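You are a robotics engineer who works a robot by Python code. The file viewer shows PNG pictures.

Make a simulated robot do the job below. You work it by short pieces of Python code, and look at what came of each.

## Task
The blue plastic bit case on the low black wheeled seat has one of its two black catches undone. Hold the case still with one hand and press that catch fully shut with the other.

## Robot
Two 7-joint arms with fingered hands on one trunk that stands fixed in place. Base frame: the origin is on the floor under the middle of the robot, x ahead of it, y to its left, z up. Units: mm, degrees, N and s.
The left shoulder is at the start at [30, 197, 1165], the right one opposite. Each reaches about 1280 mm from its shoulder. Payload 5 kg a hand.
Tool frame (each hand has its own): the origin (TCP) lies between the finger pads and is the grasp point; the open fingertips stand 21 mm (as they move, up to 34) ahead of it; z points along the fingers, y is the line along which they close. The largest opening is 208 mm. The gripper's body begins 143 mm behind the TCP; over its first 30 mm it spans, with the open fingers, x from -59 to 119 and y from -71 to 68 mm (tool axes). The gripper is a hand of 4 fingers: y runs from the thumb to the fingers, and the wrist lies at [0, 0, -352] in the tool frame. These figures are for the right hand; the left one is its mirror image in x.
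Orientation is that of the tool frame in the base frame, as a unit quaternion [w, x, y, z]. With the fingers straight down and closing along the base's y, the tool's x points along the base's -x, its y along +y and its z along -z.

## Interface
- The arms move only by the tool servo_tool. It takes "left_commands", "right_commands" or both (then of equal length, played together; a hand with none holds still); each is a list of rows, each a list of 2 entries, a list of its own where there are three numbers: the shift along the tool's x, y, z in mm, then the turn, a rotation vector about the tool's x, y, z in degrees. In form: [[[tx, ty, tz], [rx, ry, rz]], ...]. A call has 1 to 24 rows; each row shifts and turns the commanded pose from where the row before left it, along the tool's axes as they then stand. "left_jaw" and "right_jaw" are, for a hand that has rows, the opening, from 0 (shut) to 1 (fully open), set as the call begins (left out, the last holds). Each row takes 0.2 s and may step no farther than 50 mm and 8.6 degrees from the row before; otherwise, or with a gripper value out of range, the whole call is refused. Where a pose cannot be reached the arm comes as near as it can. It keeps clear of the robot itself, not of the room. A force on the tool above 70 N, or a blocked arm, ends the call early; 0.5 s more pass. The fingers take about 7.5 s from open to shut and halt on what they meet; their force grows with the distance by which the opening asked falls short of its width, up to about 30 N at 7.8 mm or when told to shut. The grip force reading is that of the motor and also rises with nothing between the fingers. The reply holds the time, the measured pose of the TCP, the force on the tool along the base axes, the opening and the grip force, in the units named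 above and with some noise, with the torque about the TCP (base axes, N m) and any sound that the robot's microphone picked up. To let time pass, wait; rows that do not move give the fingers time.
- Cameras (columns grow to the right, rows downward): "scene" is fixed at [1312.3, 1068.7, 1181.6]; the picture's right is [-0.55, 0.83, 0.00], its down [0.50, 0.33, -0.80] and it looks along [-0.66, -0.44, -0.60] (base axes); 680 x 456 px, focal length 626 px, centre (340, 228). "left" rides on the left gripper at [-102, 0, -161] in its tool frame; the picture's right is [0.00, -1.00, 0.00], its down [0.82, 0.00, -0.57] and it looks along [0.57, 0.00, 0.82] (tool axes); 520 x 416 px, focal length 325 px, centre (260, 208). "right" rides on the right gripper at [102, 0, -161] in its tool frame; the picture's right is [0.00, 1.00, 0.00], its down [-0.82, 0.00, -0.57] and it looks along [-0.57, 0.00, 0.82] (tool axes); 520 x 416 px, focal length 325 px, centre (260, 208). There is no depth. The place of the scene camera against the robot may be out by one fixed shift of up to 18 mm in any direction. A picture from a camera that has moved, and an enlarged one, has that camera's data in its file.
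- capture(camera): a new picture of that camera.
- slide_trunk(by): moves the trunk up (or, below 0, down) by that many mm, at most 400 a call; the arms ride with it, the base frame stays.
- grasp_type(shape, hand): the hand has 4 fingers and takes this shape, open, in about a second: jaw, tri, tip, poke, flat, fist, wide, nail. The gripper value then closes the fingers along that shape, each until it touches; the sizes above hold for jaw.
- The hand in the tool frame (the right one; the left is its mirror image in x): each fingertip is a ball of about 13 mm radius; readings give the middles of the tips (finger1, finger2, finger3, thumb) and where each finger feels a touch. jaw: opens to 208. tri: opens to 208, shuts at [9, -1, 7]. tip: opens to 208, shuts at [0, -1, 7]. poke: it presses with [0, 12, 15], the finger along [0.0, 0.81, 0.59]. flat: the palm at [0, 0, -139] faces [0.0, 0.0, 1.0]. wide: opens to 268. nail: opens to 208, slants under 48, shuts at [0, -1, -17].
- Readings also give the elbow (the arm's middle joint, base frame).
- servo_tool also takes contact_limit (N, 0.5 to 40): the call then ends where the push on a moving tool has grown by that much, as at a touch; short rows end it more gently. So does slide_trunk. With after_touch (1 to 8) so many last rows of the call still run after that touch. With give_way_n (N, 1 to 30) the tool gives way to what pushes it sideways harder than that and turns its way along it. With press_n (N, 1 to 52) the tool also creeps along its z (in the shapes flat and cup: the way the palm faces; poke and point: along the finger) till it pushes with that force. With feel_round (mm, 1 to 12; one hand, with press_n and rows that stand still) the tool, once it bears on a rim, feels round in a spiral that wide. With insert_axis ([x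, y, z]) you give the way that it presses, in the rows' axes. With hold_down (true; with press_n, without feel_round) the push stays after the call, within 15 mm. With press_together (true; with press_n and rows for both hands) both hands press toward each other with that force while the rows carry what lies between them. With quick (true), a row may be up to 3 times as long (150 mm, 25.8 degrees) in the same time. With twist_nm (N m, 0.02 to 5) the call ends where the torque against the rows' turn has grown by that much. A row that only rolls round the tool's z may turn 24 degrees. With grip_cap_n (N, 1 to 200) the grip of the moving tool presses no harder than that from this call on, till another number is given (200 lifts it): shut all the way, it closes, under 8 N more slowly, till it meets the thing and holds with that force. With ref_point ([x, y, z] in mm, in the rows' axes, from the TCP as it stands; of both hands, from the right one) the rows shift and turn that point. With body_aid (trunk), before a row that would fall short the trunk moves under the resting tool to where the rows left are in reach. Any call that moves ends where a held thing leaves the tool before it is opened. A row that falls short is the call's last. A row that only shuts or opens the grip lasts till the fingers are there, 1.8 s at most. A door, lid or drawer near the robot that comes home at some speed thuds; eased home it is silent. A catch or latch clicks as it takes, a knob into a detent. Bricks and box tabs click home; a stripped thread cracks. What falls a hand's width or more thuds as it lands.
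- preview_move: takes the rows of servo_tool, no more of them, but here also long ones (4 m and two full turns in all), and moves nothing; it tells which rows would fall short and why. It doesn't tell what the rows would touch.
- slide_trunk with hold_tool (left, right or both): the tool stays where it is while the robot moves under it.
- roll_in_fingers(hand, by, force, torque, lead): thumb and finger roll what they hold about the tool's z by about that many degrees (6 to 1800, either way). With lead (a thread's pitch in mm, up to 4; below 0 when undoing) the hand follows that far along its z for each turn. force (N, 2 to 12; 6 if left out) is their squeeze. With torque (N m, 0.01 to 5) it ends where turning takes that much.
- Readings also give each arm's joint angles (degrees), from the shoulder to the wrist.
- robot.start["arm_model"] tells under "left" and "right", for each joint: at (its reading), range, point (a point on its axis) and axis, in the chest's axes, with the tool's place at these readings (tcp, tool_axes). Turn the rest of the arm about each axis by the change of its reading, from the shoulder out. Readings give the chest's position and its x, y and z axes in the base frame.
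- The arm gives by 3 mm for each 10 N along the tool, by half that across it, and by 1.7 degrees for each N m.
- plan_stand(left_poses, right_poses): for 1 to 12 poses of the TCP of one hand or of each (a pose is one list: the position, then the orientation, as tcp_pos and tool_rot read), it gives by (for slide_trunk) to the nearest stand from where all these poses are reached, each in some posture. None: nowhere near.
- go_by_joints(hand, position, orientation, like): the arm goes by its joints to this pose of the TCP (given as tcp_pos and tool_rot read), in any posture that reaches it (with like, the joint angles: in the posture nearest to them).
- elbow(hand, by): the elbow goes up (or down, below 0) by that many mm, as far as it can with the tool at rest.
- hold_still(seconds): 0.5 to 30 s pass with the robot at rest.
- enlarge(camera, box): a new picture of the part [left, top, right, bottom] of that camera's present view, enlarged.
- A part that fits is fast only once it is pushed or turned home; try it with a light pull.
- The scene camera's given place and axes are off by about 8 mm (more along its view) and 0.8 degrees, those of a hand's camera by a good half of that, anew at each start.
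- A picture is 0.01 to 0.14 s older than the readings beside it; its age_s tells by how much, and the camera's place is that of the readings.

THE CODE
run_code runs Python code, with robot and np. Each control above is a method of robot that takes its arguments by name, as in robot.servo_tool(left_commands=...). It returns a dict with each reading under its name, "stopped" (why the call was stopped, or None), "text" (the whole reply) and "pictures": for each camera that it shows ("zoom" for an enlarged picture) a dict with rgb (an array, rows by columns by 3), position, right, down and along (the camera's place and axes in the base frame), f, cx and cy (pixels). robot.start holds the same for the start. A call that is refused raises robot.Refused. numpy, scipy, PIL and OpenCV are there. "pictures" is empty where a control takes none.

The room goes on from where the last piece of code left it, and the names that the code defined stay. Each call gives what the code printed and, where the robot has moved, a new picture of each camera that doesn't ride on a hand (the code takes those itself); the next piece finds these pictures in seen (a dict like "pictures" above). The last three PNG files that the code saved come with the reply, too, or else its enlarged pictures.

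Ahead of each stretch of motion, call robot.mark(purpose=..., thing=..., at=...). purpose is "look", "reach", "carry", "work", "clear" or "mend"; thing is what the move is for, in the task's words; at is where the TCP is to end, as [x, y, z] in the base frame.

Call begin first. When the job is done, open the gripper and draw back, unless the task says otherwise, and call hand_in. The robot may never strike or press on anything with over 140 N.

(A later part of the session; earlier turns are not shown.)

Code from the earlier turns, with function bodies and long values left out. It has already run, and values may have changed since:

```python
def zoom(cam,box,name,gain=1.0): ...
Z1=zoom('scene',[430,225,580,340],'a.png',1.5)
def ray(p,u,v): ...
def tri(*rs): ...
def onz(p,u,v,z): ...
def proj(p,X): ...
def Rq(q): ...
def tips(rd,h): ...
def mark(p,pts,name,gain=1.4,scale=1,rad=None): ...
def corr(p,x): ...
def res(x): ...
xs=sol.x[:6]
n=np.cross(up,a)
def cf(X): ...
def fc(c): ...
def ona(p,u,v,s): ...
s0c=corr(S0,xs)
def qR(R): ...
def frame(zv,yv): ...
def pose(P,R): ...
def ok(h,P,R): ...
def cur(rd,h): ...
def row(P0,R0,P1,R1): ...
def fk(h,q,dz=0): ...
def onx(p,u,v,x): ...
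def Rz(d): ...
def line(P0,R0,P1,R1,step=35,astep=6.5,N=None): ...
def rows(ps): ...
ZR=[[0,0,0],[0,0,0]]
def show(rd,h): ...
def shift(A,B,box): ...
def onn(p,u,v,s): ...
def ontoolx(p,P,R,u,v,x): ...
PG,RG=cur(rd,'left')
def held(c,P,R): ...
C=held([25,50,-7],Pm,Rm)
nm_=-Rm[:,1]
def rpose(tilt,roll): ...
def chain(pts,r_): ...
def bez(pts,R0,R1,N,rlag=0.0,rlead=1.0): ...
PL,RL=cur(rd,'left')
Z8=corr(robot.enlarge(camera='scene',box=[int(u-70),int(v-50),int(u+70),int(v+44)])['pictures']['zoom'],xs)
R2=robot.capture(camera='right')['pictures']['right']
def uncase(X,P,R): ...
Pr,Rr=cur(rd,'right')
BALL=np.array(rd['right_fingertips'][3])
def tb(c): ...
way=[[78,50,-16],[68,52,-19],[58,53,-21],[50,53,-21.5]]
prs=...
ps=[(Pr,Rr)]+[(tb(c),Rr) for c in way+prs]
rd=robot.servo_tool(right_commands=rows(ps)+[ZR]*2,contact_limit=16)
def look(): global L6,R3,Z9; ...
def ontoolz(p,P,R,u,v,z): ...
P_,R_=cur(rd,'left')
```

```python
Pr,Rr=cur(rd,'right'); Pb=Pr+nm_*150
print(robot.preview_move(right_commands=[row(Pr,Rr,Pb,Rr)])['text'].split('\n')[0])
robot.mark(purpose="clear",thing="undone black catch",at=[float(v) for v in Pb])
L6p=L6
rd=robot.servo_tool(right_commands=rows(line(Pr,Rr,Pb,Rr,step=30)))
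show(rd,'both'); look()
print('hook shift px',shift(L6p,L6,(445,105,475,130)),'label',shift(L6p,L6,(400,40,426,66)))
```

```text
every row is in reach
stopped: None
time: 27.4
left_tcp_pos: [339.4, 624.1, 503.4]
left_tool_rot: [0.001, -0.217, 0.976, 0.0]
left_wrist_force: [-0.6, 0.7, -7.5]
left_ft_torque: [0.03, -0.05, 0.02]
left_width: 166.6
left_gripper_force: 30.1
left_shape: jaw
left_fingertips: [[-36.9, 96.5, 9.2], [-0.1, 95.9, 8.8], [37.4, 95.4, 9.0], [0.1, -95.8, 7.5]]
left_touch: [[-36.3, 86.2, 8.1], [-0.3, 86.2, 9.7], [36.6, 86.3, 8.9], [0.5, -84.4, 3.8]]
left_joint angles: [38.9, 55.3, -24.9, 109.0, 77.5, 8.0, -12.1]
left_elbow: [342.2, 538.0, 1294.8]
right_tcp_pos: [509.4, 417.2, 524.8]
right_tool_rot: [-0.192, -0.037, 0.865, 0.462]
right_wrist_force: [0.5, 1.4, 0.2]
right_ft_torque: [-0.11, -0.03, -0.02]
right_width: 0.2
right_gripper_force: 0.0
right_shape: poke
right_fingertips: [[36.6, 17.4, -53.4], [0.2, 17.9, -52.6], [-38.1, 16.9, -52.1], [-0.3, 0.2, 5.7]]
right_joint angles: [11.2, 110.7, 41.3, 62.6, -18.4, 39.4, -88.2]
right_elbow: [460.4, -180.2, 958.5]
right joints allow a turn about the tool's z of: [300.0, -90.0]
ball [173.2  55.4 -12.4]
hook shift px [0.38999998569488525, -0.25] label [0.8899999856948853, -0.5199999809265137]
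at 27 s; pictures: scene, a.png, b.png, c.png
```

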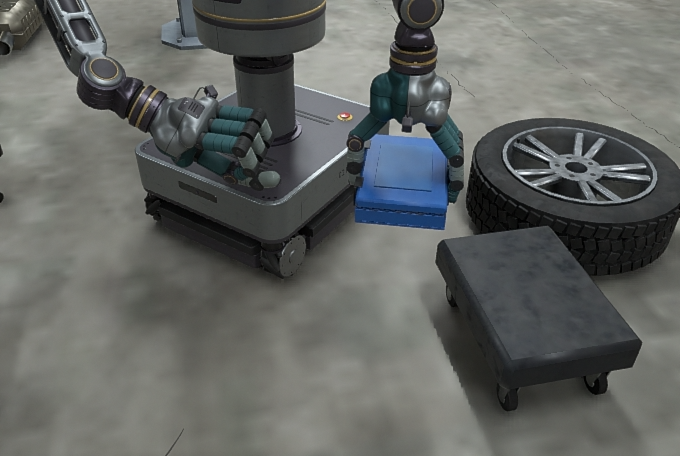

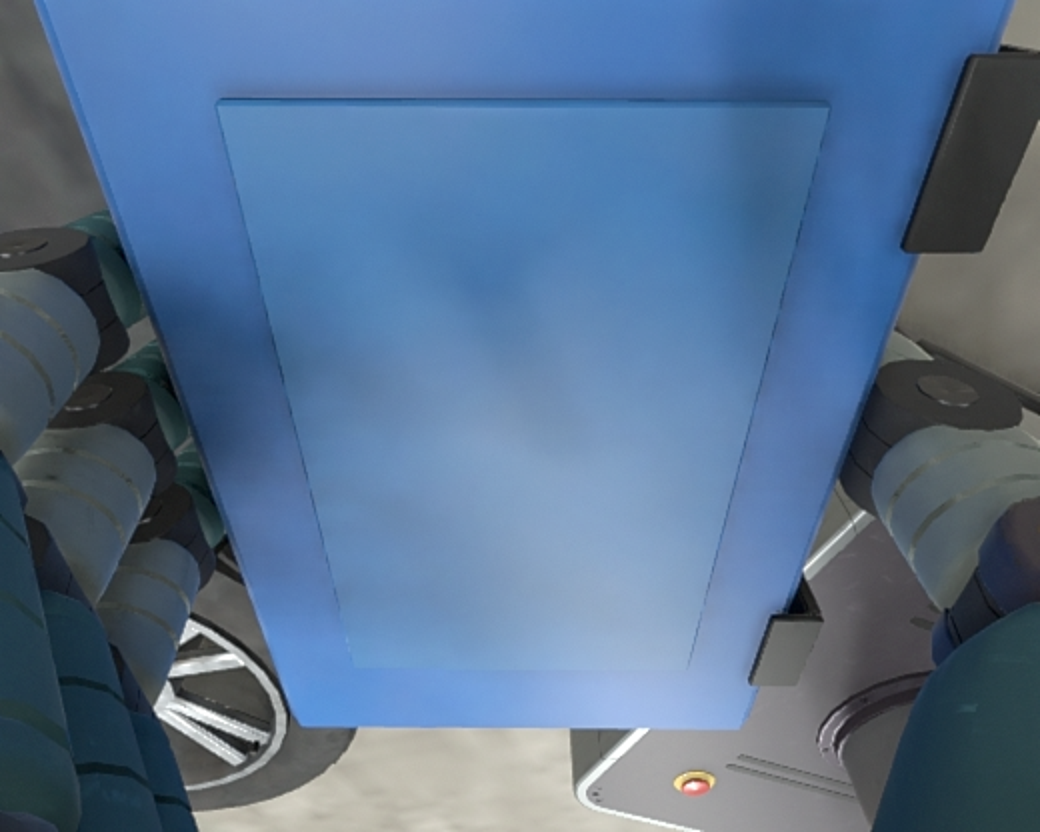

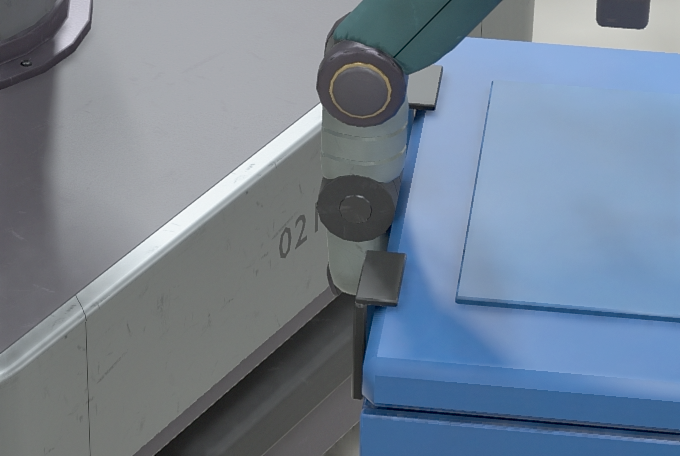

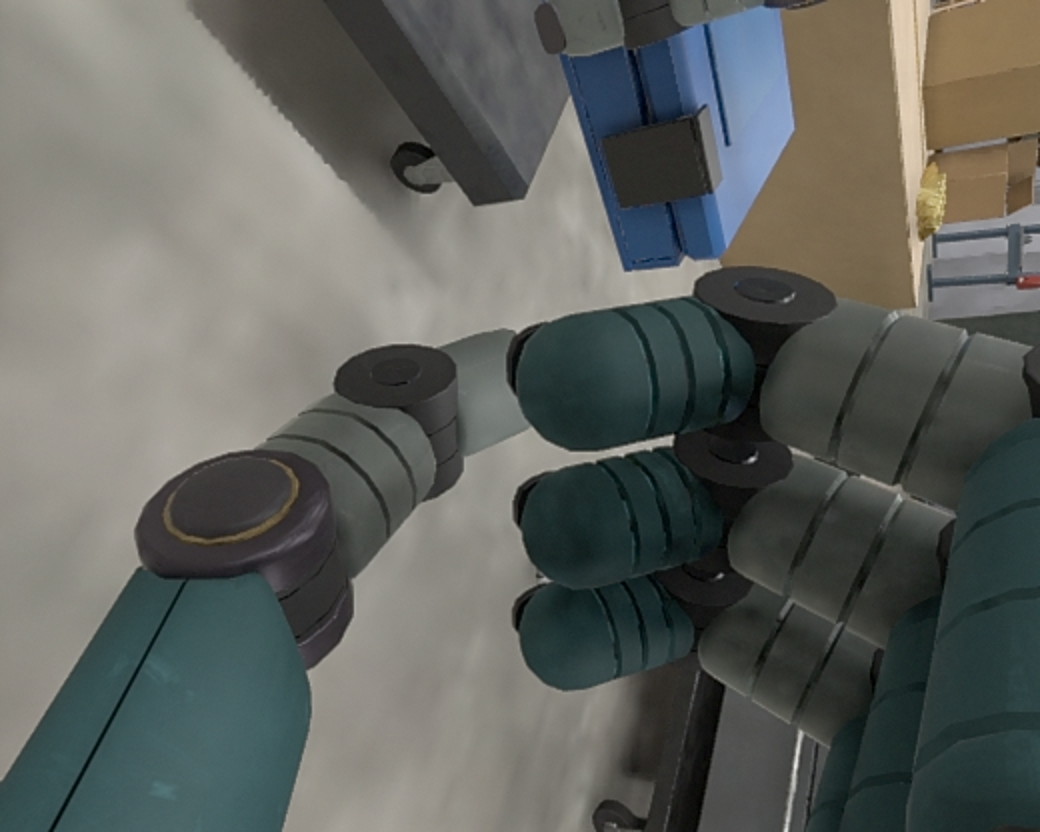

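```python
P_,R_=cur(rd,'left'); Ph=PG-n*1.3
robot.mark(purpose="carry",thing="blue plastic bit case",at=[float(v) for v in Ph])
lp=bez([P_,Ph+[0,0,170],Ph+[0,0,9]],R_,RG,18,rlead=0.88)
rd=robot.servo_tool(left_commands=rows(lp)); print(rd['stopped'],rd['left_tcp_pos'],rd['left_wrist_force'])
if rd['stopped'] is None:
    dz=rd['left_tcp_pos'][2]-Ph[2]+3
    rd=robot.servo_tool(left_commands=[[[0,0,float(dz*k)],[0,0,0]] for k in (.25,.22,.18,.14,.11,.10)],contact_limit=8)
    show(rd,'left')
```

```text
None [205.8, 833.9, 242.7] [0.0, -0.2, -8.6]
stopped: stopped in row 6 (left hand): the force on the tool changed by as much as was asked; the commanded pose now lies on the row's line, as far along as the tool got
time: 34.3
left_tcp_pos: [206.5, 833.8, 229.0]
left_tool_rot: [0.0, -0.382, 0.924, 0.001]
left_wrist_force: [-0.6, -0.2, -6.1]
left_ft_torque: [0.0, 0.05, -0.03]
left_width: 166.1
left_gripper_force: 29.9
left_shape: jaw
left_fingertips: [[-36.9, 96.5, 9.2], [-0.1, 95.9, 8.8], [37.4, 95.4, 9.0], [0.7, -95.3, 5.2]]
left_touch: [[-36.3, 86.6, 7.8], [0.7, 86.0, 9.1], [36.7, 85.7, 8.3], [0.0, -84.2, 4.2]]
left_joint angles: [61.1, 95.5, -42.9, 47.6, 64.6, 33.0, 30.0]
left_elbow: [230.8, 571.9, 946.7]
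left joints allow a turn about the tool's z of: [250.0, -140.0]
stopped in row 6 (left hand): the force on the tool changed by as much as was asked; the commanded pose now lies on the row's line, as far along as the tool got
at 34 s; pictures: scene
```

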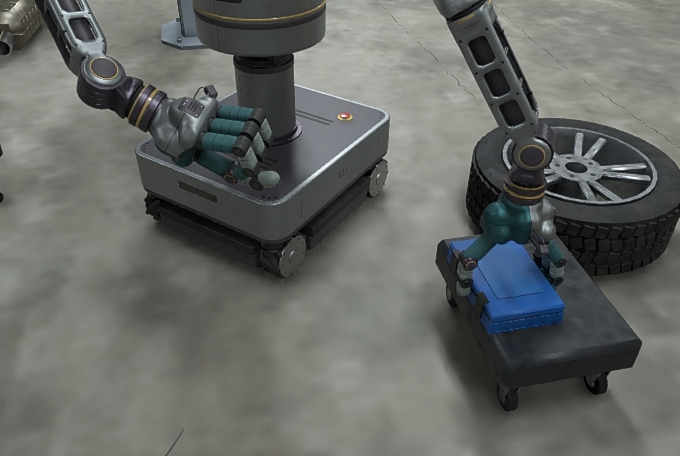

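```python
P_,R_=cur(rd,'left'); Pu=P_+[0,0,190]
robot.mark(purpose="clear",thing="blue plastic bit case",at=[float(v) for v in Pu])
rd=robot.servo_tool(left_commands=[ZR]*4+rows(line(P_,R_,Pu,R_,step=28)),left_jaw=1.0)
show(rd,'left')
ZF=zoom('scene',[430,225,580,340],'a.png',1.5)
ZG=zoom('scene',[452,285,532,340],'b.png',1.7)
L7=robot.capture(camera='left')['pictures']['left']; mark(L7,[fc([0,248,0]),fc([-160,248,0]),fc([0,124,0]),fc([-160,124,0])],'c.png',scale=2,gain=1.2)
print('case shift px',shift(Z1,ZF,(470,245,600,400)),shift(Z1,ZF,(340,20,410,90)))
```

```text
stopped: None
time: 38.6
left_tcp_pos: [204.6, 833.7, 421.0]
left_tool_rot: [-0.001, -0.383, 0.924, 0.002]
left_wrist_force: [0.1, 0.3, 0.2]
left_ft_torque: [-0.04, -0.02, -0.01]
left_width: 207.0
left_gripper_force: 0.0
left_shape: jaw
left_fingertips: [[-37.3, 116.8, 9.8], [0.3, 117.6, 9.4], [37.0, 117.0, 8.5], [0.3, -118.8, 5.9]]
left_joint angles: [53.3, 71.0, -39.2, 79.5, 66.3, 30.1, 15.1]
left_elbow: [285.2, 603.7, 1150.5]
left joints allow a turn about the tool's z of: [280.0, -160.0]
case shift px [2.7100000381469727, 1.159999966621399] [2.049999952316284, 0.2199999988079071]
at 39 s; pictures: scene, a.png, b.png, c.png
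```

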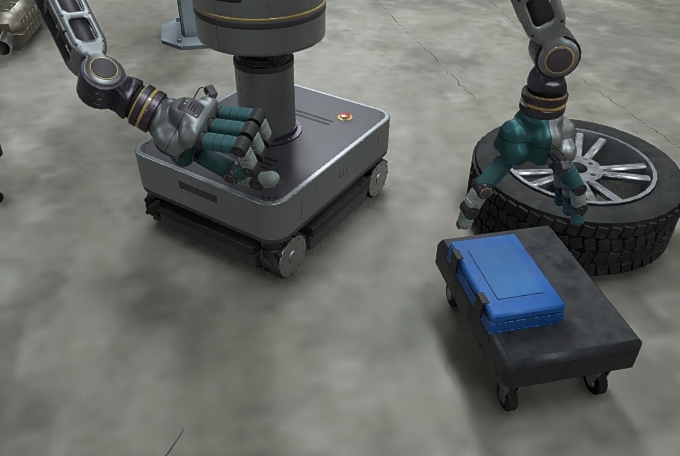

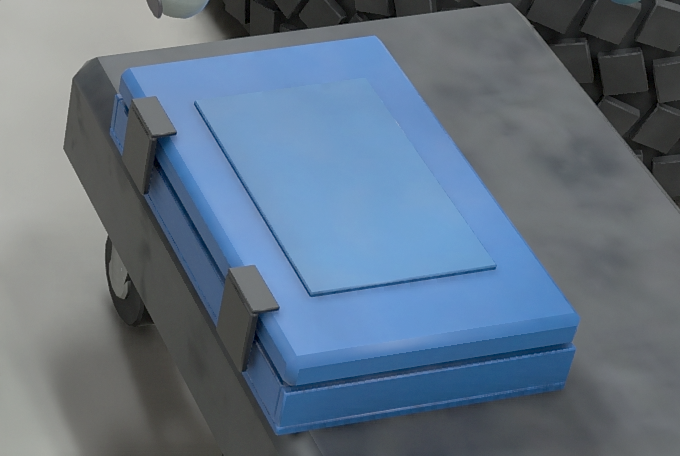

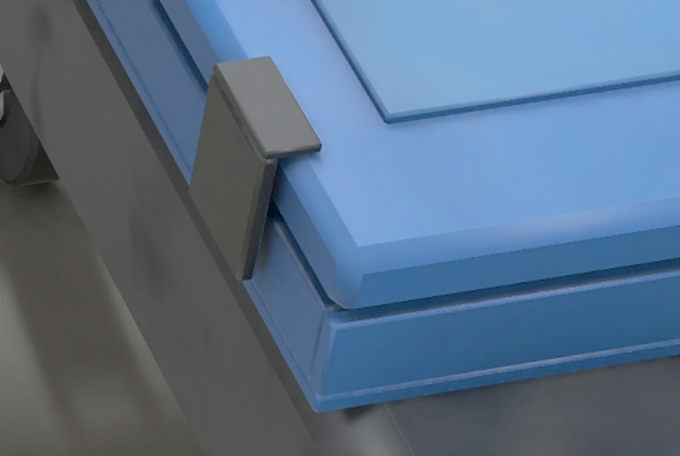

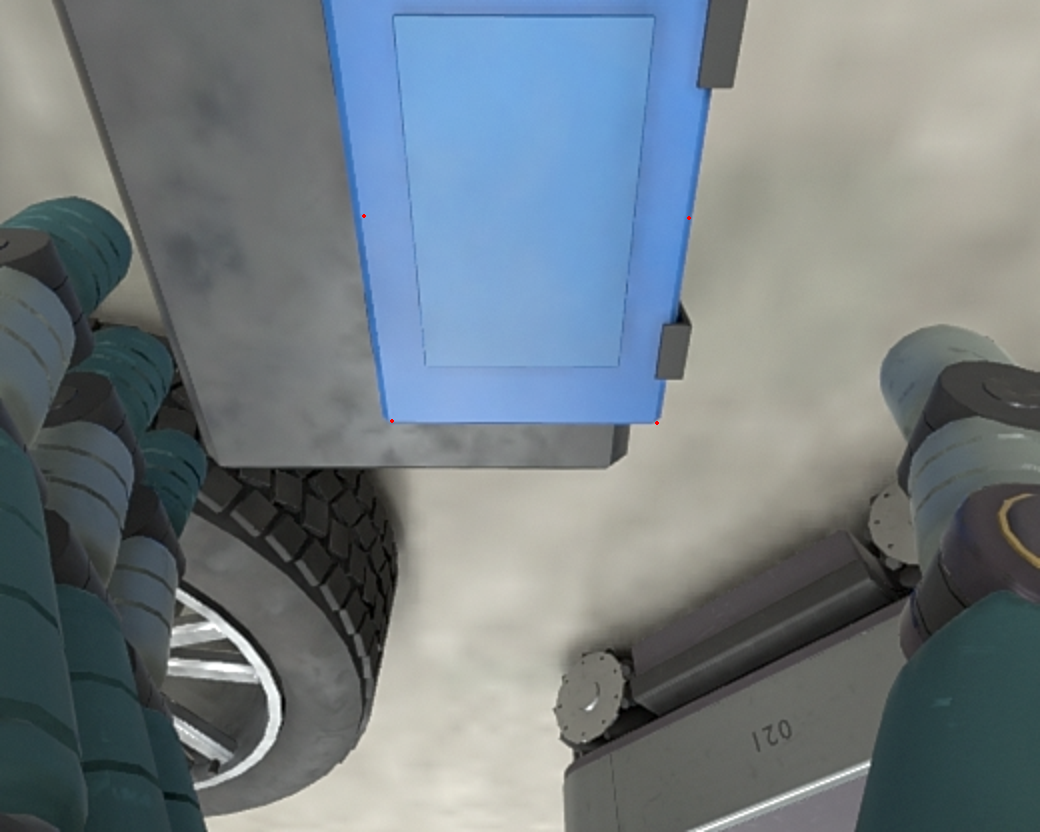

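```python
robot.mark(purpose="clear",thing="black catch",at=[float(v) for v in rd['right_tcp_pos']])
rd=robot.grasp_type(shape='jaw',hand='right'); print(rd['stopped'],rd['right_width'],rd['right_wrist_force'])
```

```text
None 202.9 [-0.3, -0.9, 0.4]
at 40 s; pictures: scene
```

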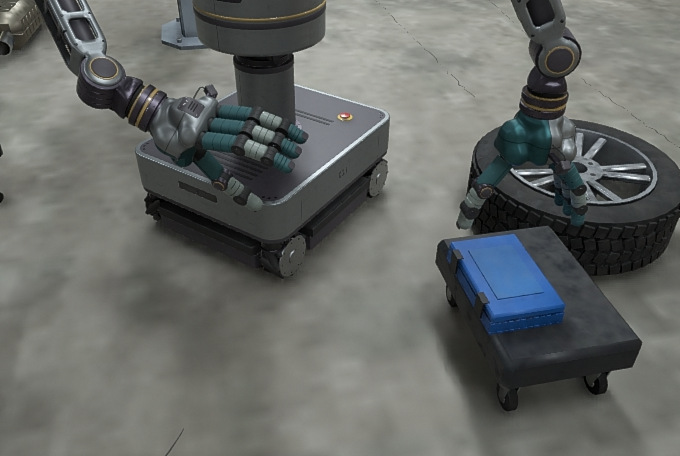

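Request:
hand_in()

```text
Handed in.
```

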